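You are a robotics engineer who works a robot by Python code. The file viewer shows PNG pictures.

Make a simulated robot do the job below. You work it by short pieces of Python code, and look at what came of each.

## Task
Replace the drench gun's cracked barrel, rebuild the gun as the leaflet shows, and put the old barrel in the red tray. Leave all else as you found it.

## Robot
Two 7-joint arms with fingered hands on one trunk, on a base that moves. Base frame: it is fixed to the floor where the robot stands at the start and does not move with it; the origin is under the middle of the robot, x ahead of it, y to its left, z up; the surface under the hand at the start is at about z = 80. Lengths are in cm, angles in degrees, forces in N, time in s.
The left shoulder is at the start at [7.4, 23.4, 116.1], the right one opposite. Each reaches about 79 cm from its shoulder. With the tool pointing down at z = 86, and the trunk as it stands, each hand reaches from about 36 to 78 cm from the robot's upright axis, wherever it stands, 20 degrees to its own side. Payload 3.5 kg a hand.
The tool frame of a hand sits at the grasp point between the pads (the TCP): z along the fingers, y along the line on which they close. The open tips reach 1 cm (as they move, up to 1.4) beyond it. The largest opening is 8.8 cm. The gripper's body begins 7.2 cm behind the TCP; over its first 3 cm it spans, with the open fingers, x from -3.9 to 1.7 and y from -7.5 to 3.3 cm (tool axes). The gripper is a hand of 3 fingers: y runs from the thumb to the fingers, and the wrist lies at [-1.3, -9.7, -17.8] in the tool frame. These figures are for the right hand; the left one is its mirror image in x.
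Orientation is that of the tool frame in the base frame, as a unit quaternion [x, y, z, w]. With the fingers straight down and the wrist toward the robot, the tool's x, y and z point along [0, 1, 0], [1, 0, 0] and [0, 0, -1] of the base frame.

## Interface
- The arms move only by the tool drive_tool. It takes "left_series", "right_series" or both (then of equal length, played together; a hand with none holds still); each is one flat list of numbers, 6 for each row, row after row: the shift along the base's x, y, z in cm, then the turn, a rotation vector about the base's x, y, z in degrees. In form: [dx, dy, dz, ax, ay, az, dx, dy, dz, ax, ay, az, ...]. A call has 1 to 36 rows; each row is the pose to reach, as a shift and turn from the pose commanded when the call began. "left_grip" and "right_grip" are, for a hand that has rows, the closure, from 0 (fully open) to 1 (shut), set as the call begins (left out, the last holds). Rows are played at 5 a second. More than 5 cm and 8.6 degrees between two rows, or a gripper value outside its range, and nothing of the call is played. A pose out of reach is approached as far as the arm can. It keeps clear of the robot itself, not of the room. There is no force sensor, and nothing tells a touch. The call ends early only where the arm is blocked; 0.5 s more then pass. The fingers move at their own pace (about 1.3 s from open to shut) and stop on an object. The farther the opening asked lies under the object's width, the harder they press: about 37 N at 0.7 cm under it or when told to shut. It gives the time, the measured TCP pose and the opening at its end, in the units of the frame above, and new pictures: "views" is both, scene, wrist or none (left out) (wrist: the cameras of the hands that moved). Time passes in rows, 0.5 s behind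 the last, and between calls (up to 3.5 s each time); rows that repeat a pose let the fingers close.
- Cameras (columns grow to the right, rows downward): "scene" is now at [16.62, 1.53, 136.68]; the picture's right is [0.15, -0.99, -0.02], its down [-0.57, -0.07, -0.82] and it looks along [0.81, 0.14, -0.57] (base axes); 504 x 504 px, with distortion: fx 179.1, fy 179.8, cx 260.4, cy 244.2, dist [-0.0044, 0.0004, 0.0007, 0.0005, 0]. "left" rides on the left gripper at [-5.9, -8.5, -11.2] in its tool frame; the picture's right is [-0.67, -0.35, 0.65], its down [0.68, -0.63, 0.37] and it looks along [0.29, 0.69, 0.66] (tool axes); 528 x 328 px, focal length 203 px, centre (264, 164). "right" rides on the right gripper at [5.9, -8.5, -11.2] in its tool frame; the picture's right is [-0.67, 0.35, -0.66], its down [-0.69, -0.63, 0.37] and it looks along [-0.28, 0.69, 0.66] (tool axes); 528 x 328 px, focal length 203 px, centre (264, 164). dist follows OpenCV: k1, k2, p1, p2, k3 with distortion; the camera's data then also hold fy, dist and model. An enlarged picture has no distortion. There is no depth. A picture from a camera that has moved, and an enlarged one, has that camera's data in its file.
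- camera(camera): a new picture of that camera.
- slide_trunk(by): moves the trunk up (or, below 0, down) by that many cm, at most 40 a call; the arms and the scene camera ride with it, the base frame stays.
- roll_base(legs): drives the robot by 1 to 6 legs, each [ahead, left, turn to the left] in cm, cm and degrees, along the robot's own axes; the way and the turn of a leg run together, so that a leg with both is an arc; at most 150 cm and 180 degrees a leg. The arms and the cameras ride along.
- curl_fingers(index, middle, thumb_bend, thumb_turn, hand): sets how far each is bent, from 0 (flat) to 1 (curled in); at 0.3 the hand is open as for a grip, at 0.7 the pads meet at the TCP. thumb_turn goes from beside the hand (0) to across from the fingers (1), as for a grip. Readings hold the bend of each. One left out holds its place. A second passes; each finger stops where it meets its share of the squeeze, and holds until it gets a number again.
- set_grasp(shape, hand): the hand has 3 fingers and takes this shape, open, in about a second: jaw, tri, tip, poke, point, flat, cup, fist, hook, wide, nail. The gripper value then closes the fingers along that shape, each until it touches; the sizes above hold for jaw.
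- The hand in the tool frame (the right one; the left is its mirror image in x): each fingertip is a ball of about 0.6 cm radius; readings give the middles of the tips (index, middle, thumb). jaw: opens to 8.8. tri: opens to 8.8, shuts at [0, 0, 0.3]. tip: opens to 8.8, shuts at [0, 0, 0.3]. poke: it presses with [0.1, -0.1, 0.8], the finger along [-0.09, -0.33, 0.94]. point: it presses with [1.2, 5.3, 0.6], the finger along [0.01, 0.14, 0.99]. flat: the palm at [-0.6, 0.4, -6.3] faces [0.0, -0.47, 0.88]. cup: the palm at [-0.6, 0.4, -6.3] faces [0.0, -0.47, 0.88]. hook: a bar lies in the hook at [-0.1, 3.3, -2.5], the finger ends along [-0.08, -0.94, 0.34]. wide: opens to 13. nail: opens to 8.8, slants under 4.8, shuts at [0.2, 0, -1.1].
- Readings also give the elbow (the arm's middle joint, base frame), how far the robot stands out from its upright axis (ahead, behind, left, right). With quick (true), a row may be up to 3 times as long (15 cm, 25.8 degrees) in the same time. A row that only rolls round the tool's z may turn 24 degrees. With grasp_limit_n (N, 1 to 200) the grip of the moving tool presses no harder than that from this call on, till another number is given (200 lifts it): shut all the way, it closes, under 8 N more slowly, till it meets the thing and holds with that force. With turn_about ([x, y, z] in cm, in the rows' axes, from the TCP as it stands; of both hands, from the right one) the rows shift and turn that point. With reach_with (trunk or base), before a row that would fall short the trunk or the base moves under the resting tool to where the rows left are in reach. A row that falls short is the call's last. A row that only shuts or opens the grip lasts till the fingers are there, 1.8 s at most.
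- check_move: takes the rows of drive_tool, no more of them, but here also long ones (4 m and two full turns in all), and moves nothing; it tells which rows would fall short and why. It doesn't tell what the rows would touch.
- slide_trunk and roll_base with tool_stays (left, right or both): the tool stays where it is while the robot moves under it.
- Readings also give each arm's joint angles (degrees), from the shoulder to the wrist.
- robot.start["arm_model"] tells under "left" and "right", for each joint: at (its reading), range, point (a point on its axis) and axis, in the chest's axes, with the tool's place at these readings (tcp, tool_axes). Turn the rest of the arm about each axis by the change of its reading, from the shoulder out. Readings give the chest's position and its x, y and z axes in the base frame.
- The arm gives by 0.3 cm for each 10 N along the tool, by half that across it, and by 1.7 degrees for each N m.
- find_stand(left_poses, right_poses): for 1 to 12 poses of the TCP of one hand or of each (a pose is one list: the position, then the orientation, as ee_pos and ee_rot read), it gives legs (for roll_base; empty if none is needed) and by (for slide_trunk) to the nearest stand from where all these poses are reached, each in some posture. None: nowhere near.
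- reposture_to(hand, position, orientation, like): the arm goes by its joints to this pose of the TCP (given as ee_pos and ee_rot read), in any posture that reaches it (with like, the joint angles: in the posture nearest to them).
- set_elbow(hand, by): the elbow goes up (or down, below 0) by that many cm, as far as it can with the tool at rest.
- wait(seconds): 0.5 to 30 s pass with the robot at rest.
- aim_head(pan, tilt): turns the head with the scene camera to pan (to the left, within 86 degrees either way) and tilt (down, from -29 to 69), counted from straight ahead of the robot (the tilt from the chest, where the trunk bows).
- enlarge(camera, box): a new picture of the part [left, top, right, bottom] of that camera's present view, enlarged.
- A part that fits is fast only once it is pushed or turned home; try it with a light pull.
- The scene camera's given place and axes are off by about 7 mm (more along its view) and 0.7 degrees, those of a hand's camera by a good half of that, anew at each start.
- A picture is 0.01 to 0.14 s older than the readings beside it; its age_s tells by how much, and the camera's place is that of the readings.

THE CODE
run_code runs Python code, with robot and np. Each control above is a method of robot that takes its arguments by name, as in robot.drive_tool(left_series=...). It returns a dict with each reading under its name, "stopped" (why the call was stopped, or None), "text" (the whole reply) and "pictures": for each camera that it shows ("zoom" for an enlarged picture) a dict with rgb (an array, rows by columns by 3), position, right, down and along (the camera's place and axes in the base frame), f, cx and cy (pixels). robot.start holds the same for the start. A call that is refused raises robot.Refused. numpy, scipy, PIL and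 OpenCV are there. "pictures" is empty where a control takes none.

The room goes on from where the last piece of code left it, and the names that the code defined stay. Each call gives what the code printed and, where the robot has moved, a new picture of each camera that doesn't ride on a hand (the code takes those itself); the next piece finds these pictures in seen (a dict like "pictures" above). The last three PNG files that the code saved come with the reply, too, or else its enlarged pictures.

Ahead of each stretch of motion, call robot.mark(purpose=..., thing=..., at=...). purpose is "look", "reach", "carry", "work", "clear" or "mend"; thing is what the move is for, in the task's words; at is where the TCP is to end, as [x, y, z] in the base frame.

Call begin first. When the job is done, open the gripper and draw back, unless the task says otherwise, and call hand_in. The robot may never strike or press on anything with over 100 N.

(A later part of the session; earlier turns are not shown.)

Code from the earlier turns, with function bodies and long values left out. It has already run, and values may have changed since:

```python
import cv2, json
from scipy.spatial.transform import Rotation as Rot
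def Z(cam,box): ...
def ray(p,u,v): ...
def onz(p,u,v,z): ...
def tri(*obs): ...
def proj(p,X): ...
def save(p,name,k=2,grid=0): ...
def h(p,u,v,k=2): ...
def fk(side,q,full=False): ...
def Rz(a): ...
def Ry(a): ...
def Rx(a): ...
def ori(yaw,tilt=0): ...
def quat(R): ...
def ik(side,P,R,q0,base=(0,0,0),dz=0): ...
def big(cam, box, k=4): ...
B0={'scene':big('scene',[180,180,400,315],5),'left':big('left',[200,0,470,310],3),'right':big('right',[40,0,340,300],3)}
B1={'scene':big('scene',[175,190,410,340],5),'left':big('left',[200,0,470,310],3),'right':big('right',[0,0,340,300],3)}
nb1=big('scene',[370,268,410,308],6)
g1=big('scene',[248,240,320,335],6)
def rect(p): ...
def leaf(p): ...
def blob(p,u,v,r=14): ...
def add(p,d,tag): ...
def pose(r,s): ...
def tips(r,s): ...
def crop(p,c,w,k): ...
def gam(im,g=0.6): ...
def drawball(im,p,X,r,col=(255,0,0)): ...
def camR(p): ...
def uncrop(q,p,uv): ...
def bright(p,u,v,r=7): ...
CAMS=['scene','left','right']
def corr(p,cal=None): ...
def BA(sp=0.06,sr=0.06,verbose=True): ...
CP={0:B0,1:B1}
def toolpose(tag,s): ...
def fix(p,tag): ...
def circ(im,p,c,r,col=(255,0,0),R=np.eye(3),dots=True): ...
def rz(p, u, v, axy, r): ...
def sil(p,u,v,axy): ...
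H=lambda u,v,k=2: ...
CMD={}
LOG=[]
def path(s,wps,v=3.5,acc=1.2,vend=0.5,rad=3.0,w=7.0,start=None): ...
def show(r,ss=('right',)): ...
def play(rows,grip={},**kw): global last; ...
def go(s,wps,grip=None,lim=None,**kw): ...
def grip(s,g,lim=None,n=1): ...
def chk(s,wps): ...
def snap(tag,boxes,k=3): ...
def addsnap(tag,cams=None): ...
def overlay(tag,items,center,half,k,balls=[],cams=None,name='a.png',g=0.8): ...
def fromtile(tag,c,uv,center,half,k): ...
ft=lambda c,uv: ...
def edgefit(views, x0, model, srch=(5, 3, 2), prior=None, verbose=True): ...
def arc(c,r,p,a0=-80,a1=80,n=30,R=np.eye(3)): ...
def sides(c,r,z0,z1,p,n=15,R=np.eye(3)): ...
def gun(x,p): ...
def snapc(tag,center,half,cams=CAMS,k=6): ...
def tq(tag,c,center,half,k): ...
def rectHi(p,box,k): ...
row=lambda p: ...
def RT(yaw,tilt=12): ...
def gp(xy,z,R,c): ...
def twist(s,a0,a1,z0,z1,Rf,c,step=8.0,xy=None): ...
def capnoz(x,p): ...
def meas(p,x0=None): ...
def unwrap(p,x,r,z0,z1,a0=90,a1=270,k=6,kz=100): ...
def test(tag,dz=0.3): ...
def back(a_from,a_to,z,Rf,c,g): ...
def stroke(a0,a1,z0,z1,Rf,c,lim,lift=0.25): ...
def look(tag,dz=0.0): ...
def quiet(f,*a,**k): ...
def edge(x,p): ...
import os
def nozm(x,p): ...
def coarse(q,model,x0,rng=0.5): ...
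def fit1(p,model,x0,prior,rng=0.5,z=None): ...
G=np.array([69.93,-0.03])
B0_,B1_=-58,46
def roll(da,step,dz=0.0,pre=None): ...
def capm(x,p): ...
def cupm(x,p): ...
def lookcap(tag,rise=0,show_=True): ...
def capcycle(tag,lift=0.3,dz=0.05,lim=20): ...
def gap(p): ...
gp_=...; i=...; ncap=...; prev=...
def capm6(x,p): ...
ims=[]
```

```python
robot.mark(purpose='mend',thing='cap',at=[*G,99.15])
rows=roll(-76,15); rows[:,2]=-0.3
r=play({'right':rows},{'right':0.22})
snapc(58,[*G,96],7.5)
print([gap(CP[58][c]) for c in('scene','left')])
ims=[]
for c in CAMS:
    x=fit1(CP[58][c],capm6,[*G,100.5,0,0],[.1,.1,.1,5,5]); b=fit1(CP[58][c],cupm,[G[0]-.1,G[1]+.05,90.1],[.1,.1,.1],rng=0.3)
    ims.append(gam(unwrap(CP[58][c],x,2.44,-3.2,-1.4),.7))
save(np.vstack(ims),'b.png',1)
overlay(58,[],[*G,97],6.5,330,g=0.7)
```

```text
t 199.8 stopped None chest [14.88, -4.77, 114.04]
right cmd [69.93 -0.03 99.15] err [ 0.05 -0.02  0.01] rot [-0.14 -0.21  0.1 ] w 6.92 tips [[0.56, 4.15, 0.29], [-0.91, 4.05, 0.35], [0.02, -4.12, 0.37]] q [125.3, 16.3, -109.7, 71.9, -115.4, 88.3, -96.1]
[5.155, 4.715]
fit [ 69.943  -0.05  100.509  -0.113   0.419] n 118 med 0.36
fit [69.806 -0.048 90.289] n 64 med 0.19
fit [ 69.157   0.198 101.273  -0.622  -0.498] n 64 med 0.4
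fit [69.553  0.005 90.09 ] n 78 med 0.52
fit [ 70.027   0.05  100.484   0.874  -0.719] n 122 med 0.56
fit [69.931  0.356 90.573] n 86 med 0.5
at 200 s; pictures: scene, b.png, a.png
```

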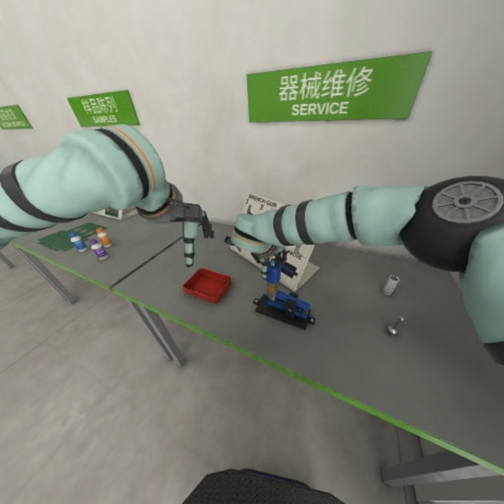

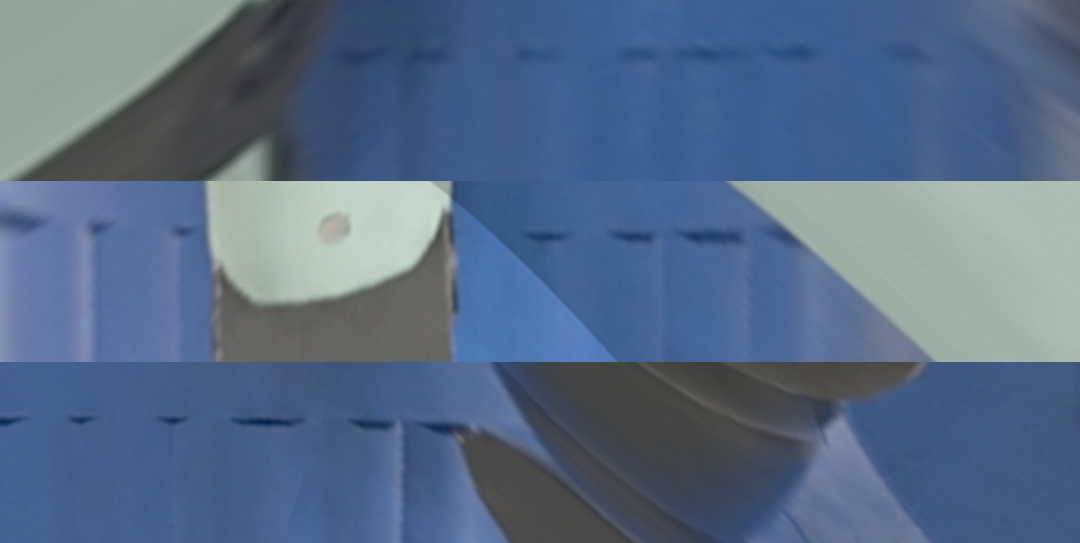

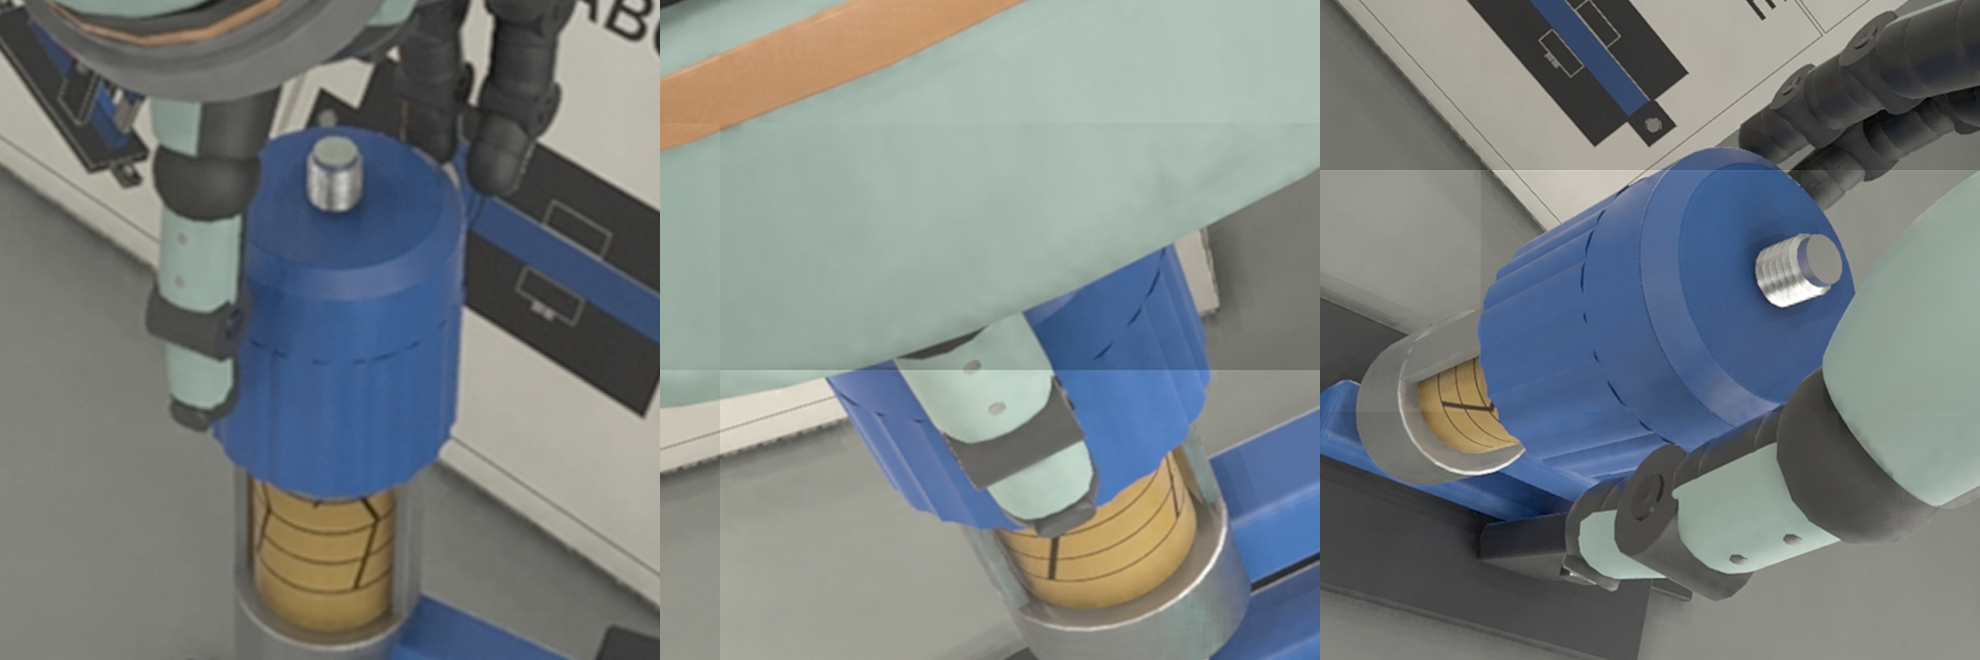

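```python
r=grip('right',1,lim=14)
robot.mark(purpose='work',thing='cap',at=[*G,99.75])
r=play({'right':[[0,0,0.2,0,0,1],[0,0,0.4,0,0,2.5],[0,0,0.6,0,0,4]]})
snapc(59,[*G,96],7.5)
print([gap(CP[59][c]) for c in('scene','left')])
overlay(59,[],[*G,97],6.5,300,g=0.7)
```

```text
t 202.2 stopped None chest [14.97, -4.83, 114.04]
right cmd [69.93 -0.03 99.15] err [ 0.09  0.   -0.02] rot [-0.3  -0.17  0.1 ] w 4.04 tips [[0.46, 2.76, 0.27], [-1.02, 2.61, 0.3], [0.01, -2.82, 0.17]] q [125.4, 16.0, -109.8, 71.6, -115.4, 88.5, -96.2]
t 203.3 stopped None chest [14.81, -4.75, 114.13]
right cmd [69.93 -0.03 99.75] err [ 0.03 -0.05 -0.04] rot [-0.23 -0.28  0.17] w 4.02 tips [[0.46, 2.76, 0.27], [-1.02, 2.61, 0.3], [0.01, -2.82, 0.17]] q [125.8, 17.8, -109.2, 73.9, -115.9, 86.1, -97.6]
[5.615, 5.05]
at 203 s; pictures: scene, a.png
```

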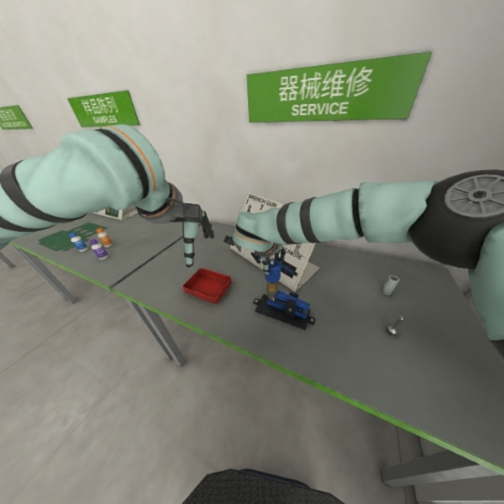

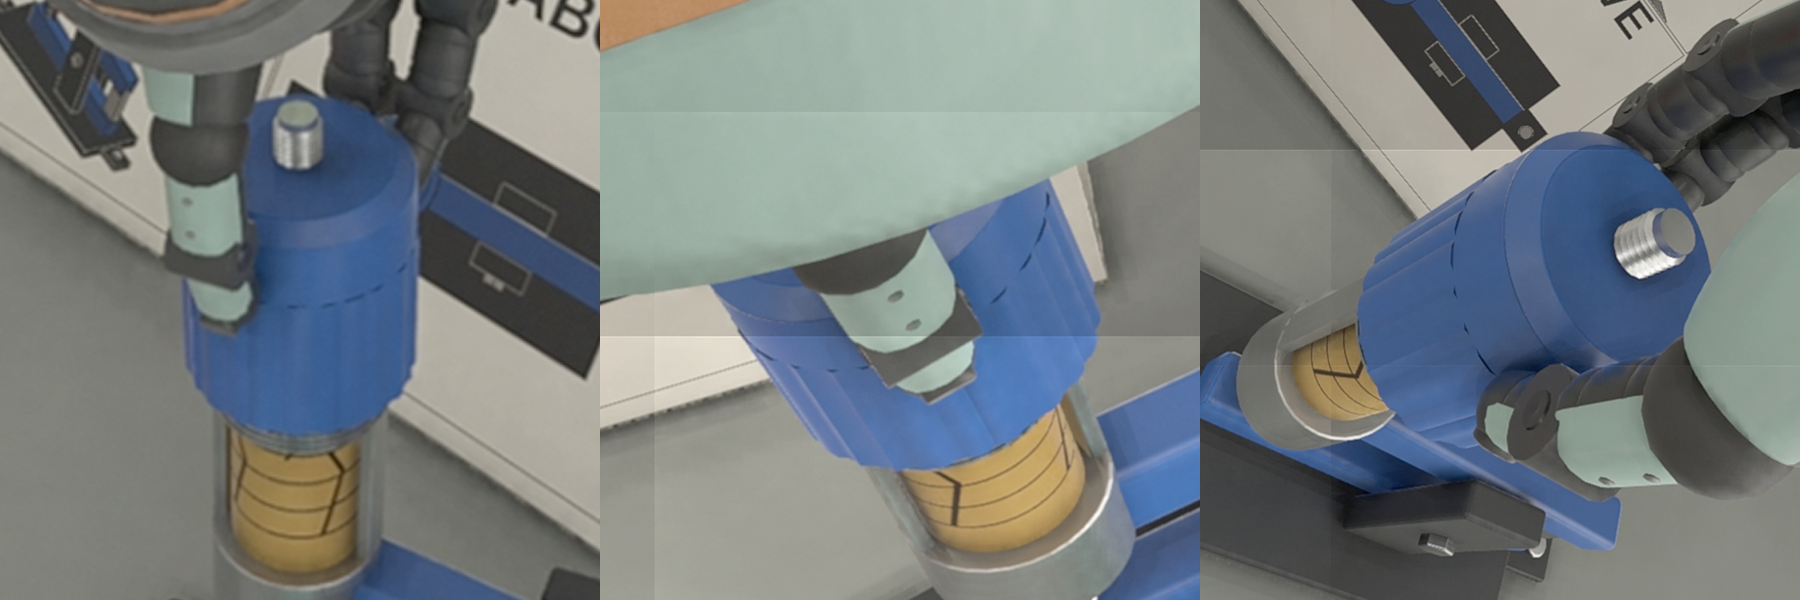

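```python
CZ=np.array([67.5,-29.3]); Pc,Rc=CMD['right']
robot.mark(purpose='carry',thing='cap',at=[*CZ,84.6])
up=np.array([[0,0,z,0,0,0] for z in(0.4,1.0,1.8,2.9,4.2,5.4)])
S0=(Pc+[0,0,5.4],Rc)
rows=path('right',[(Pc+[0,0,7.5],Rc),((68,-24,101),ori(-8)),((*CZ,90),ori(0)),((*CZ,85.2),ori(0))],start=S0,rad=3,acc=1.0); rows[:,2]+=5.4
r=play({'right':np.vstack([up,rows])})
snapc(60,[*CZ,83],7,cams=['scene','right'])
for c in('scene','right'): x=fit1(CP[60][c],capm6,[*CZ,86.47,0,0],[.1,.1,.1,5,5])
overlay(60,[([*CZ,80.97],2.44),([*CZ,86.47],2.03)],[*CZ,83.5],6,300,g=0.7)
snapc(61,[*G,95],7.5,cams=['scene','left'])
overlay(61,[],[*G,95.5],6,400,g=0.8,name='b.png')
```

```text
t 208.3 stopped None chest [14.8, -4.84, 114.42]
right cmd [ 67.5 -29.3  85.2] err [ 0.01 -0.17  0.06] rot [ 0.    0.   -0.16] w 4.07 tips [[0.49, 2.54, 0.36], [-0.85, 2.55, 0.39], [0.02, -2.95, 0.25]] q [99.4, 67.1, -115.8, 108.7, -150.7, 48.3, -98.8]
fit [ 67.435 -29.447  86.42   -1.278   0.466] n 113 med 0.31
fit [ 67.452 -29.394  86.449  -0.171   0.382] n 104 med 0.39
at 208 s; pictures: scene, a.png, b.png
```

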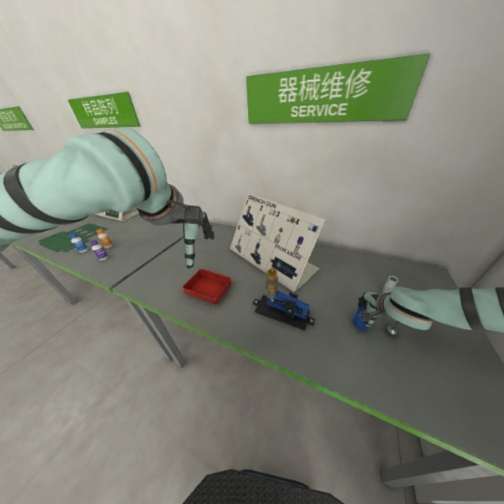

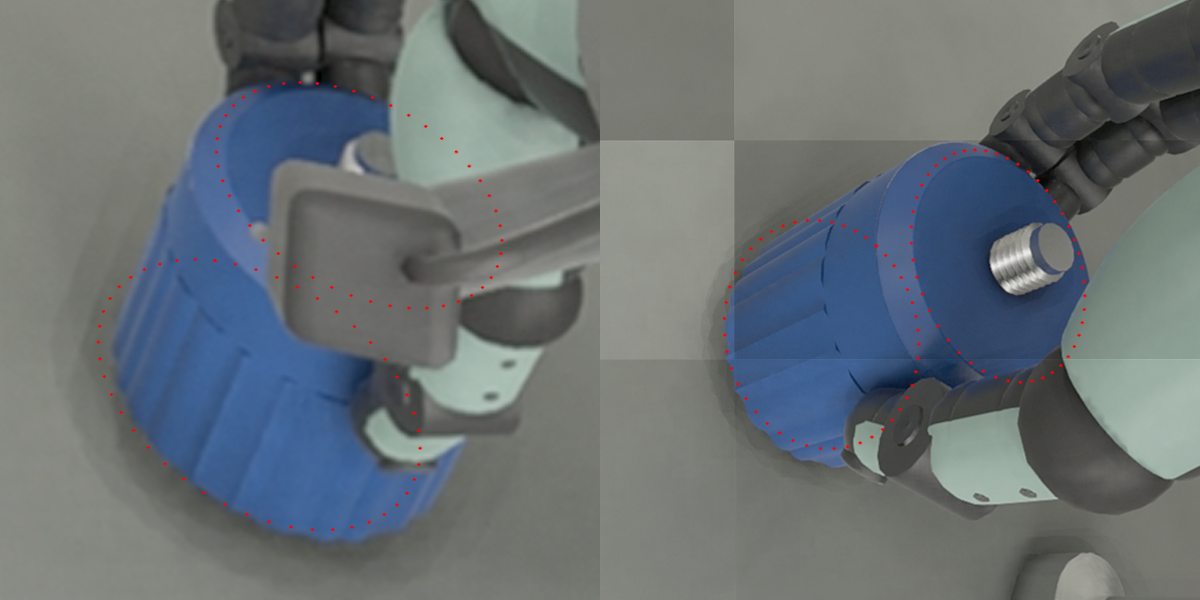

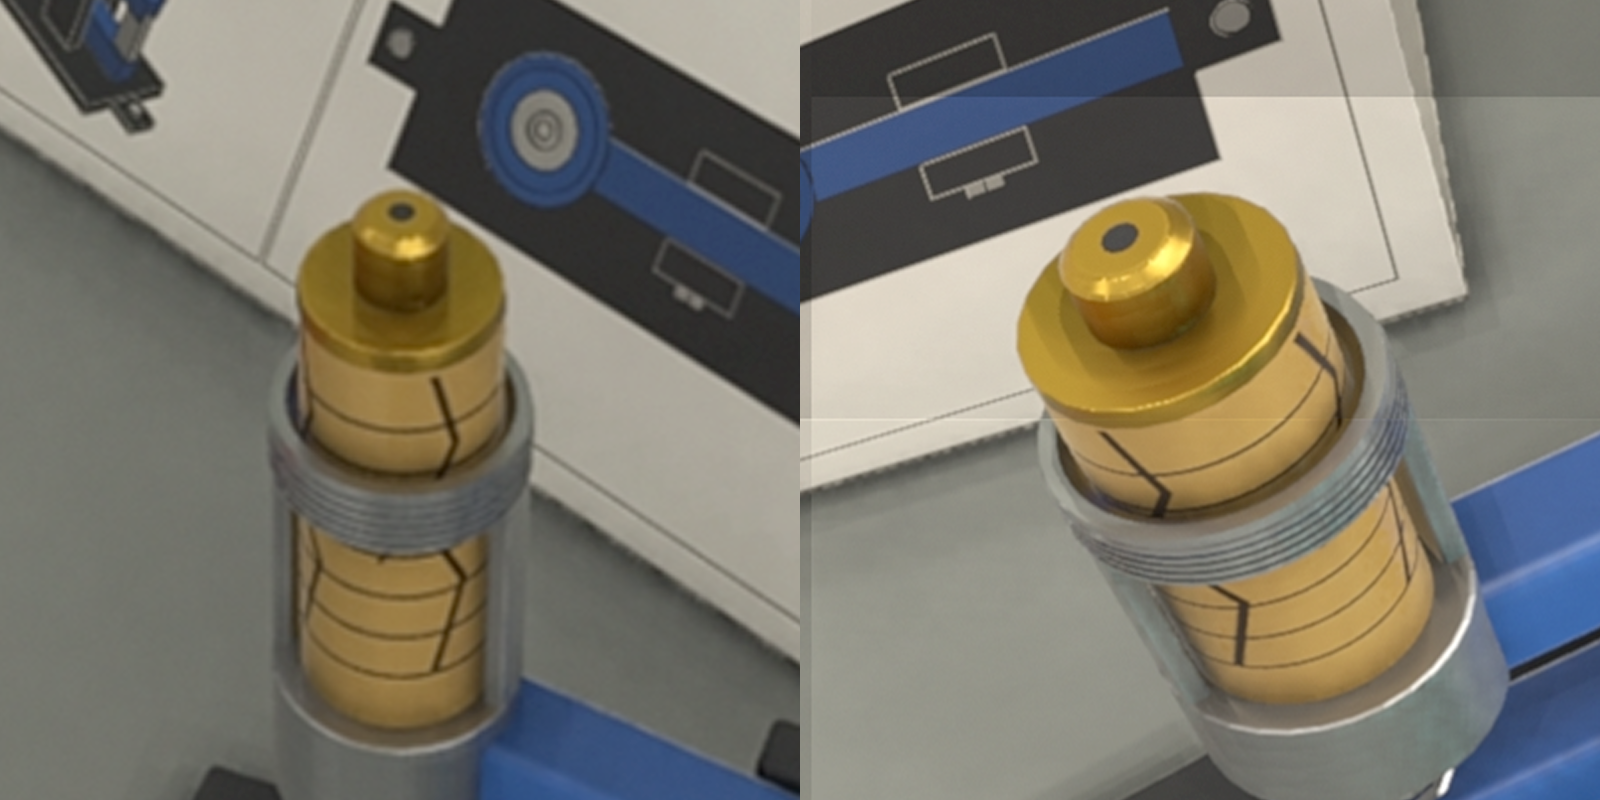

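```python
snap(62,{'scene':[200,190,340,340],'left':[200,0,528,220]}); os.remove('scene.png');os.remove('left.png')
addsnap(62)
CAL,QQ,PT=quiet(BA,sp=0.09,sr=0.08)
V=[fix(CP[61]['scene'],62),fix(CP[61]['left'],62)]
qs=[]
for p in V:
    w=6*p['f']/np.linalg.norm(np.array([*G,95.5])-p['position']); pc=corr(CP[61][p['cam']]); q=crop(pc,proj(pc,[*G,95.5]),6*pc['f']/np.linalg.norm(np.array([*G,95.5])-pc['position']),400/(6*pc['f']/np.linalg.norm(np.array([*G,95.5])-pc['position']))); qs.append(fix(q,62))
top,e=tri((qs[0],401.5,212),(qs[1],320,238)); print('valve top',top,e)
A=top[:2]
for n,a,b in[('stem',(353,260),(449,260)),('flange',(297,285),(505,285)),('barrel',(300,360),(502,360)),('ring',(268,420),(533,420))]: print(n,sil(qs[0],*a,A),sil(qs[0],*b,A))
for n,uv,r_ in[('stem base',(401,312),.68),('flange top',(401,350),1.47),('flange bot',(401,372),1.47),('line1',(401,431),1.45),('line2',(401,472),1.45),('ring top outer',(401,505),1.9),('ring bot',(401,553),1.9),('line',(398,598),1.45),('line',(398,638),1.45),('line',(398,677),1.45),('cup rim',(398,750),1.9)]:
    print(n,round(rz(qs[0],*uv,A,r_),2))
q=fix(nb1,1); NB=onz(q,*H(362,630,4),80.35)[:2]; print(NB,sil(q,*H(430,265,4),NB),sil(q,*H(660,350,4),NB),sil(q,*H(545,305,4),NB))
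print(PT['Lb'],PT['Rb'])
```

```text
scene 47 ['Lb']
left 44 ['Lb', 'Rb']
valve top [69.784  0.023 99.365] [0.01, 0.01]
stem (0.676, 98.45) (-0.69, 98.49)
flange (1.477, 97.97) (-1.496, 98.07)
barrel (1.441, 96.48) (-1.49, 96.59)
ring (1.919, 95.28) (-1.973, 95.43)
stem base 98.1
flange top 98.13
flange bot 97.7
line1 96.51
line2 95.69
ring top outer 95.49
ring bot 94.5
line 93.05
line 92.19
line 91.33
cup rim 90.22
[ 82.326 -43.103] (1.445, 87.62) (-1.512, 87.92) (-0.041, 87.79)
[71.348  5.972 80.966] [ 66.181 -13.731  80.971]
at 208 s; pictures: 742_zoom.png, 743_zoom.png, 744_zoom.png
```

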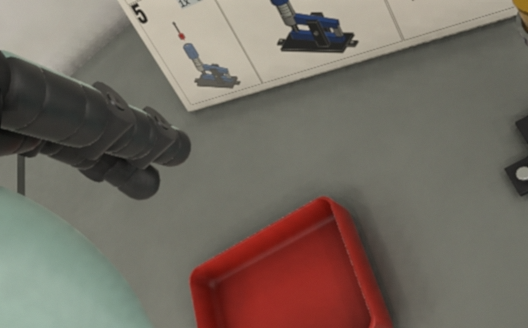

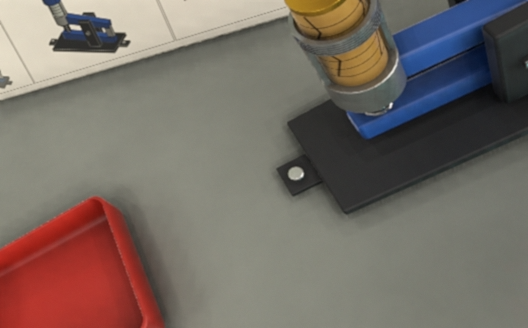

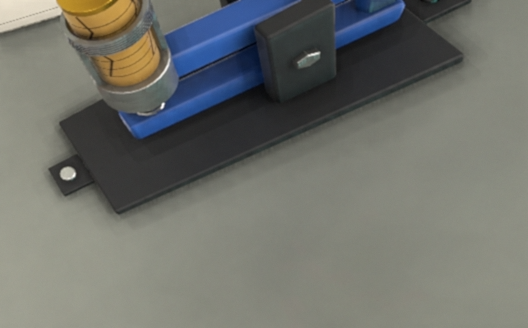

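```python
r=go('right',[((*CZ,84.5),ori(0))],v=0.4,vend=0.25)
robot.mark(purpose='clear',thing='cap',at=[*CZ,90])
r=grip('right',0.25,n=1)
snapc(63,[*CZ,83],7,cams=['scene','right'])
for c in('scene','right'): x=fit1(CP[63][c],capm6,[*CZ,85.85,0,0],[.1,.1,.1,5,5])
print(toolpose(63,'right')[0])
cV=np.array([-0.13,0.05,0.3]); PV=gp(G,98.7,ori(0),cV)
robot.mark(purpose='reach',thing='valve',at=list(PV))
r=play({'right':np.vstack([path('right',[((*CZ,90),ori(0)),((68.5,-18,100),ori(0))],rad=3,v=3.5,vend=3.5)])}) if False else None
r=go('right',[((*CZ,91),ori(0)),((69,-10,102.5),ori(0)),(PV+[0,0,3.2],ori(0)),(PV+[0,0,0.9],ori(0))],rad=3)
```

```text
t 209.8 stopped None chest [14.73, -5.0, 114.29]
right cmd [ 67.5 -29.3  84.5] err [ 0.05  0.   -0.1 ] rot [ 0.08 -0.08 -0.32] w 4.01 tips [[0.47, 2.51, 0.33], [-0.85, 2.55, 0.39], [0.02, -2.82, 0.21]] q [99.1, 65.9, -116.9, 108.1, -152.1, 47.8, -96.7]
t 211.2 stopped None chest [14.73, -5.0, 114.28]
right cmd [ 67.5 -29.3  84.5] err [ 0.03 -0.02 -0.11] rot [ 0.    0.   -0.32] w 6.57 tips [[0.57, 3.78, 0.41], [-0.83, 3.87, 0.34], [0.0, -3.94, 0.26]] q [99.1, 66.0, -116.9, 108.1, -152.0, 47.8, -96.7]
fit [ 67.222 -29.38   85.486   0.667  -0.538] n 102 med 0.46
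fit [ 67.255 -29.356  85.429   0.984  -0.346] n 109 med 0.49
[ 67.433 -29.298  84.46 ]
t 215.2 stopped None chest [14.59, -4.91, 114.49]
right cmd [69.88  0.1  99.9 ] err [0.01 0.01 0.11] rot [-0.   -0.    0.16] w 6.59 tips [[0.57, 3.78, 0.41], [-0.83, 3.87, 0.34], [-0.04, -3.96, 0.18]] q [122.0, 26.5, -105.5, 83.3, -119.4, 69.5, -109.8]
at 215 s; pictures: scene, 753_zoom.png, 754_zoom.png, 755_zoom.png
```

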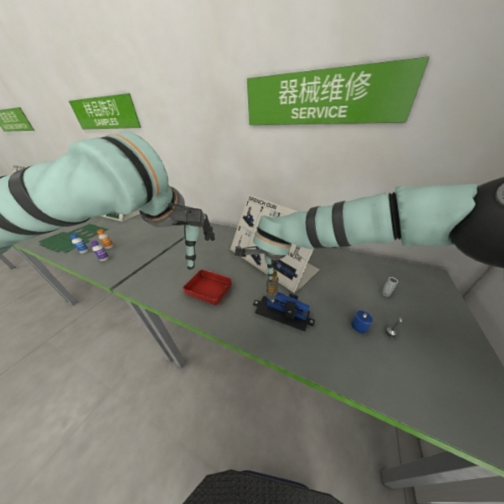

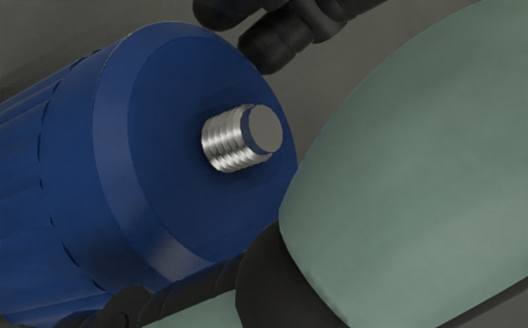

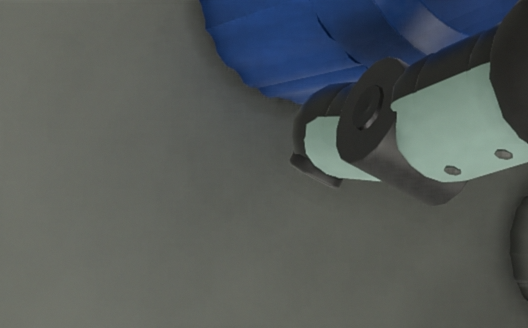

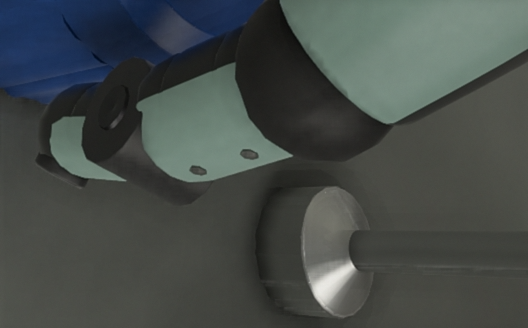

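```python
def valm(x,p):
    c=lambda z:np.array([x[0],x[1],x[2]+z])
    return [arc(c(0),1.47,p,-140,140,50),arc(c(-0.42),1.47,p,-70,70,30),arc(c(0),0.68,p,-70,70,15),arc(c(1.27),0.17,p,-180,180,15)]+sides(c(0),0.68,0.1,0.9,p,8)
snapc(64,[*G,98],5)
P,R=toolpose(64,'right'); print(P); T=np.array(last['right_fingertips'])
xs=[fit1(CP[64][c],valm,[*G,98.05],[.1,.1,.1]) for c in CAMS]
x=xs[2]
overlay(64,[(x,1.47),(x+[0,0,1.27],.17)],[*G,98.5],4.5,300,balls=[(P+R@t,.6) for t in T],g=0.8)
```

```text
[69.849  0.022 99.807]
fit [69.911  0.025 97.958] n 70 med 0.32
fit [69.704 -0.029 97.839] n 86 med 0.51
fit [69.761 -0.011 97.98 ] n 101 med 0.61
at 215 s; pictures: a.png
```

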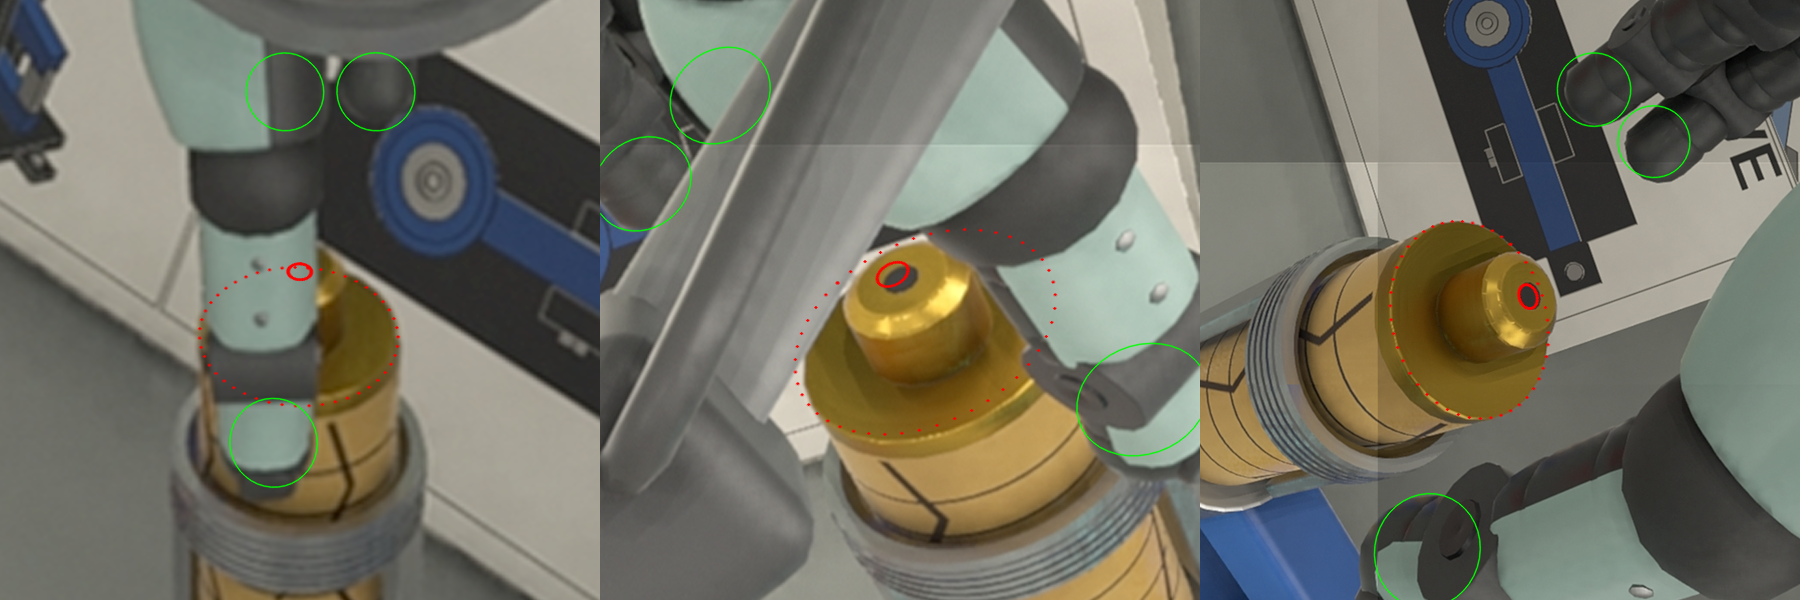

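```python
PV=np.array([69.8,0.13,99.03])
r=play({'right':path('right',[(PV,ori(0))],v=0.4,vend=0.3)},{'right':0.72})
r=grip('right',1,lim=8)
robot.mark(purpose='carry',thing='valve',at=[69,-21.3,82.2])
r=play({'right':[[0,0,z,0,0,0] for z in(0.25,0.6,1.1,1.7,2.2)]})
snapc(65,[*G,99],5)
P,R=toolpose(65,'right'); print(P); T=np.array(last['right_fingertips'])
overlay(65,[],[*G,99],4.5,300,g=0.8)
```

```text
t 216.3 stopped None chest [14.58, -4.91, 114.49]
right cmd [69.8   0.13 99.03] err [ 0.   -0.06  0.02] rot [-0.16 -0.    0.16] w 2.62 tips [[0.44, 1.86, 0.41], [-0.88, 1.92, 0.34], [-0.05, -1.93, 0.31]] q [121.3, 26.2, -105.9, 83.8, -120.3, 69.1, -108.6]
t 217.6 stopped None chest [14.61, -4.91, 114.49]
right cmd [69.8   0.13 99.03] err [ 0.05 -0.06  0.04] rot [-0.   -0.    0.16] w 0.57 tips [[0.5, 0.9, 0.39], [-0.89, 0.73, 0.27], [-0.02, -1.19, 0.11]] q [121.3, 26.2, -105.9, 83.7, -120.3, 69.1, -108.6]
t 219.1 stopped None chest [14.58, -4.91, 114.49]
right cmd [ 69.8    0.13 101.23] err [-0.02 -0.13  0.02] rot [-0.   -0.    0.16] w 0.72 tips [[0.65, 0.75, 0.44], [-0.95, 0.69, 0.31], [-0.15, -1.27, 0.18]] q [123.3, 27.2, -105.1, 83.6, -118.1, 70.3, -111.1]
[ 69.73   -0.031 101.36 ]
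at 219 s; pictures: scene, a.png
```

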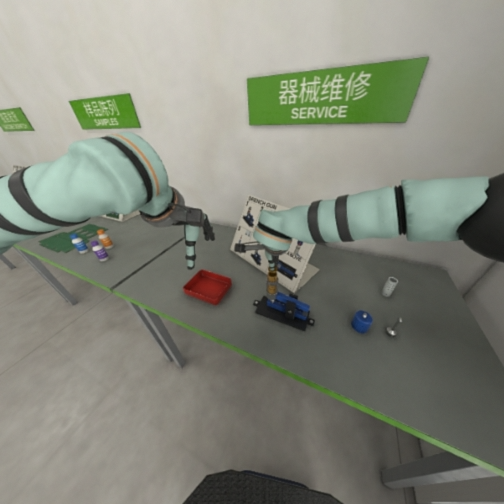

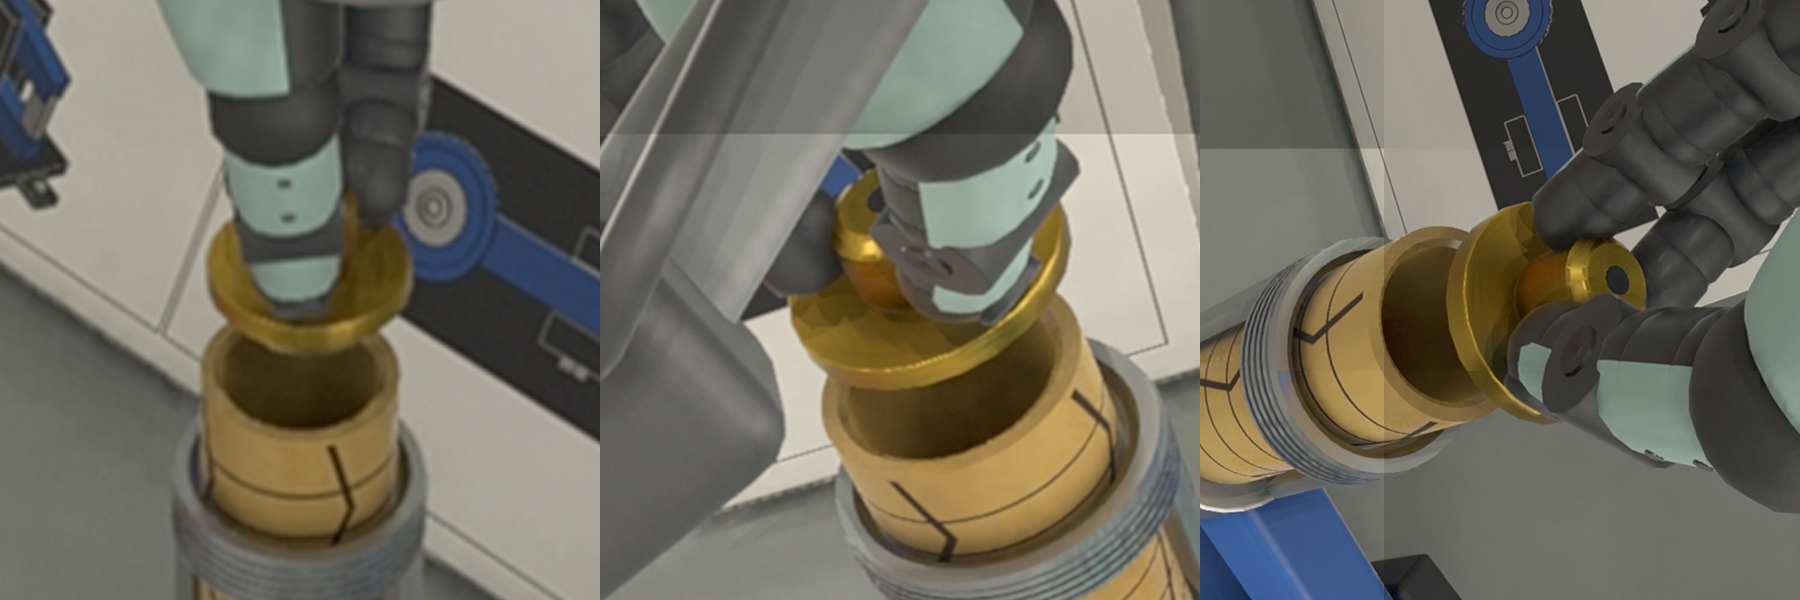

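```python
def barm(x,p):
    c=lambda z:np.array([x[0],x[1],x[2]+z])
    return [arc(c(0),1.46,p,-100,100,30),arc(c(0),1.17,p,-100,100,30),arc(c(-2.2),1.95,p,-100,100,40),arc(c(-3.2),1.95,p,-70,70,30)]+sides(c(0),1.46,-1.2,-0.1,p,8)
def reg(p,model,x0,rng=0.4):
    # shift the camera so that the fixed model lands at x0
    x=quiet(fit1,p,model,x0,[.05,.05,.05],rng); q=corr(p); q['position']=q['position']+np.array(x0[:3])-x[:3]; return q,x
def val6(x,p):
    R=Rot.from_rotvec([x[3],x[4],0],degrees=True).as_matrix(); c=lambda z:x[:3]+R[:,2]*z
    return [arc(c(0),1.47,p,-130,130,60,R),arc(c(-0.42),1.47,p,-75,75,40,R),arc(c(1.27),0.17,p,-180,180,15,R)]
BT=np.array([69.8,0,97.58]); V=[]
for c in CAMS:
    q,x=reg(CP[65][c],barm,BT); V.append(q); print(x)
top=tri(*[(tq(65,c,[*G,99],4.5,300)|{'position':V[i]['position']},*uv) for i,c,uv in[(1,'left',(280,200)),(2,'right',(416,277))]]); print(top)
xv=edgefit(V,[69.6,-0.1,100.15,3,-3],val6,(14,9,5,3,2))
def ov(V,items,center,half,k,name='a.png',g=0.8):
    tiles=[]
    for p in V:
        w=half*p['f']/np.linalg.norm(np.array(center)-p['position']); q=crop(p,proj(p,center),w,k/w); im=gam(q['rgb'],g).copy()
        for it in items: circ(im,q,it[0],it[1],R=it[2] if len(it)>2 else np.eye(3))
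        tiles.append(cv2.resize(im,(2*k,2*k)))
    save(np.hstack(tiles),name,1)
Rv=Rot.from_rotvec([xv[3],xv[4],0],degrees=True).as_matrix()
ov(V,[(BT,1.46),(BT,1.17),(xv[:3],1.47,Rv),(xv[:3]+1.27*Rv[:,2],.17,Rv),(xv[:3]-1.1*Rv[:,2],1.0,Rv)],[*G,99],3,320)
```

```text
[69.846 -0.02  97.58 ]
[69.551  0.063 97.598]
[69.665  0.141 98.084]
(array([ 69.623,  -0.137, 101.336]), [0.04, 0.04])
fit [ 69.437  -0.125 100.254  -2.86    1.349] n 236 med 0.55
at 219 s; pictures: a.png
```

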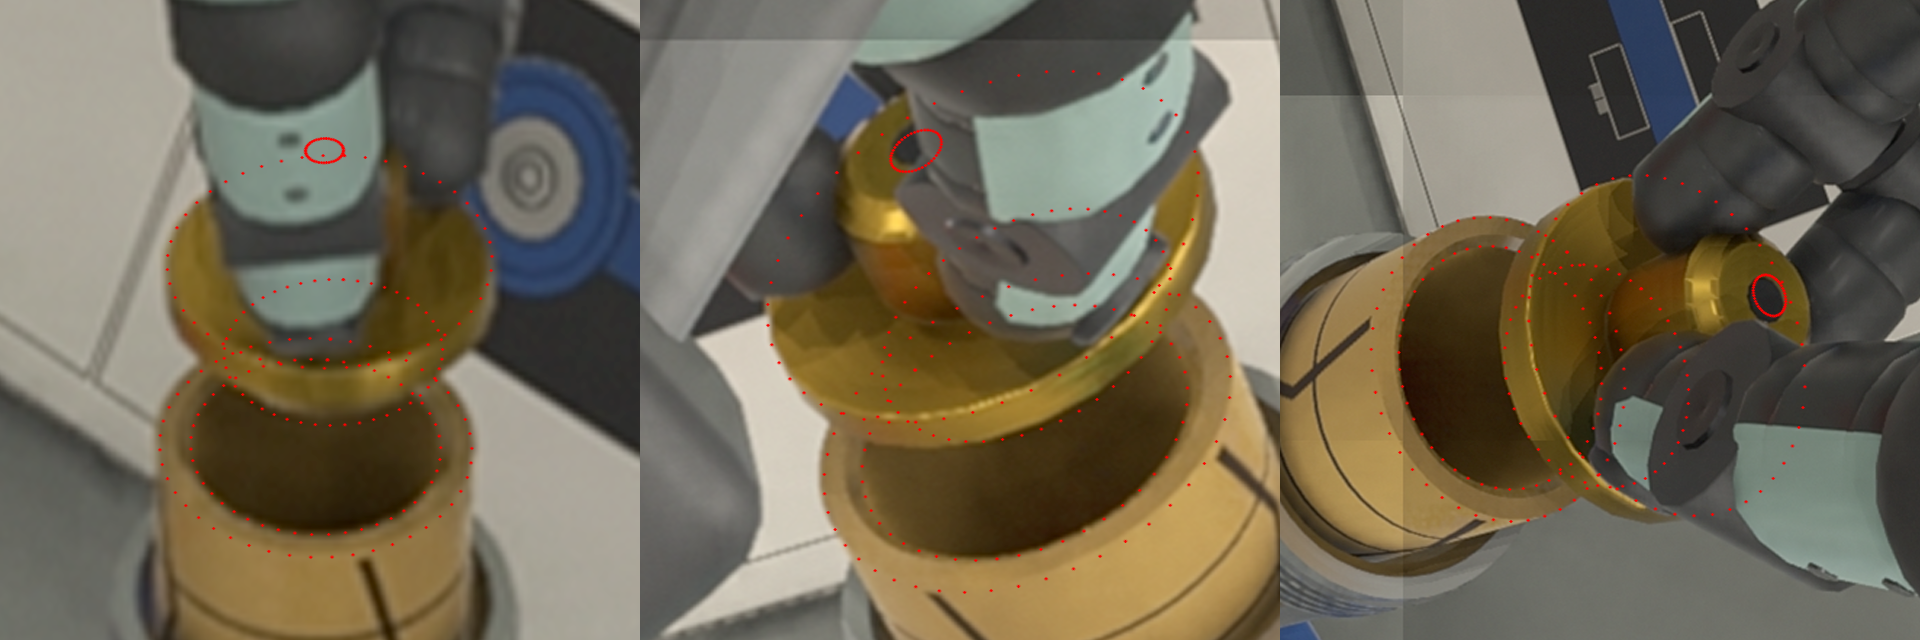

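```python
L=np.array([pose(rr,'left')[0] for rr,_ in LOG]); print(L.mean(0),L[-10:].mean(0),L[-10:].std(0),CMD['left'][0], Rot.from_matrix([pose(rr,'left')[1]@CMD['left'][1].T for rr,_ in LOG[-10:]]).mean().as_rotvec(degrees=True))
S1=fix(B1['scene'],1); L1=fix(B1['left'],1); S0_=fix(B0['scene'],0); L0=fix(B0['left'],0)
cs=[tri((S1,133,403),(L1,191,606),(S0_,211,368),(L0,183,497)),tri((S1,278,447),(L1,327,531),(S0_,346,402),(L0,301,403)),tri((S1,200,553),(L1,372,657),(S0_,287,481),(L0,334,494)),tri((S1,39,492),(S0_,140,436),(L0,200,574))]
for c in cs: print(c)
TRAY=np.mean([c[0] for c in cs],0); print(TRAY)
chk('left',[((*G,101),ori(-30)),((*G,97),ori(-30)),((*G,106),ori(-30)),((64,22,107),ori(-30)),((*TRAY[:2],92),ori(0)),((*TRAY[:2],87.5),ori(0))])
```

```text
[ 58.069  14.283 114.173] [ 57.999  14.207 114.188] [0.037 0.066 0.05 ] [ 58.005  14.035 114.225] [-0.032 -0.     0.097]
(array([84.635, 33.584, 81.432]), [0.37, 0.03, 0.75, 1.1])
(array([78.754, 17.618, 83.912]), [0.21, 0.04, 0.12, 0.34])
(array([68.516, 20.528, 83.428]), [0.08, 0.05, 0.12, 0.09])
(array([71.882, 34.932, 83.944]), [0.08, 0.08, 0.13])
[75.947 26.665 83.179]
left hand would fall short: row 1, 2, 3, 4 (row 1: the arm would meet the other arm; short by 7.9 cm and 11.0 degrees; another posture of the arm reaches the last pose; with reach_with the robot looks for a place from which the rows are in reach)
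left fingertips at the last pose, as now bent (base frame): [[80.8, 26.3, 87.4], [80.9, 27.7, 87.3], [70.9, 26.8, 87.5]]
at 219 s; pictures: scene
```

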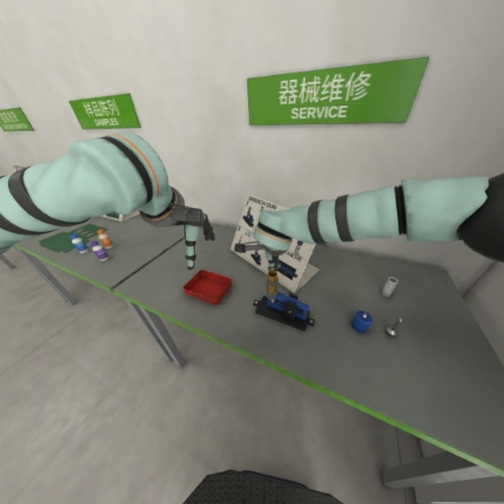

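```python
TRAY=np.array([75.3,26.2]); CMD['left'][0]=np.array([58.03,14.18,114.2])
VZ=np.array([69,-21.3]); Pc,Rc=CMD['right']
RL=ori(-30); cB=np.array([0.12,0.0,0.3]); PB=gp((69.85,0.0),96.65,RL,cB)
rr=path('right',[(Pc+[0,-3,0.8],Rc),((*VZ,93),Rc),((*VZ,87),Rc),((*VZ,82.75),Rc)],rad=3,acc=1.0)
rl=path('left',[(PB+[-1.5,2,8],RL),(PB+[0,0,5],RL),(PB+[0,0,1.6],RL)],rad=3,acc=1.0)
rl=np.vstack([np.zeros((4,6)),rl]); print(len(rr),len(rl))
n=max(len(rr),len(rl)); pad=lambda x:np.vstack([x]+[x[-1:]]*(n-len(x)))
t=robot.check_move(left_series=[float(v) for v in pad(rl).ravel()],right_series=[float(v) for v in pad(rr).ravel()])['text']; print(t)
if 'fall short' not in t:
    robot.mark(purpose='carry',thing='valve (right hand); the left hand reaches for the old barrel',at=[*VZ,82.1])
    r=play({'right':rr,'left':rl},{'left':0.48})
    snapc(66,[*VZ,82],4,cams=['scene','right']); overlay(66,[],[*VZ,82],4,300,name='b.png')
    snapc(67,[*G,97],5,cams=['scene','left'])
    P,R=toolpose(67,'left'); print(P); T=np.array(last['left_fingertips'])
    xs=[fit1(CP[67][c],barm,BT,[.1,.1,.1]) for c in('scene','left')]
    overlay(67,[(xs[1],1.46)],[*G,97.5],4.5,300,balls=[(P+R@t,.6) for t in T],g=0.8)
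```

```text
13 17
every row is in reach
left fingertips at the last pose, as now bent (base frame): [[73.7, -3.0, 98.5], [74.5, -1.9, 98.4], [65.4, 2.3, 98.6]]
right fingertips at the last pose, as now bent (base frame): [[69.7, -20.7, 82.3], [69.7, -22.3, 82.4], [67.8, -21.4, 82.5]]
t 223.7 stopped None chest [14.89, -5.03, 114.12]
right cmd [ 69.   -21.3   82.75] err [-0.05 -0.05  0.04] rot [-0.   -0.    0.16] w 0.56 tips [[0.42, 0.81, 0.36], [-0.88, 0.65, 0.32], [0.02, -1.11, 0.32]] q [99.5, 51.7, -115.3, 102.0, -151.6, 53.4, -92.3]
left cmd [69.79  -0.104 98.55 ] err [-0.11  -0.096  0.24 ] rot [-0.26 -0.02  0.  ] w 4.61 tips [[-0.51, 2.82, 0.27], [0.93, 2.9, 0.29], [-0.07, -2.97, 0.31]] q [77.1, 42.2, -50.8, 97.8, 84.7, -89.5, 63.2]
[69.557 -0.216 98.809]
fit [69.787 -0.027 97.648] n 117 med 0.79
fit [69.524  0.018 97.857] n 91 med 0.53
at 224 s; pictures: scene, b.png, a.png
```

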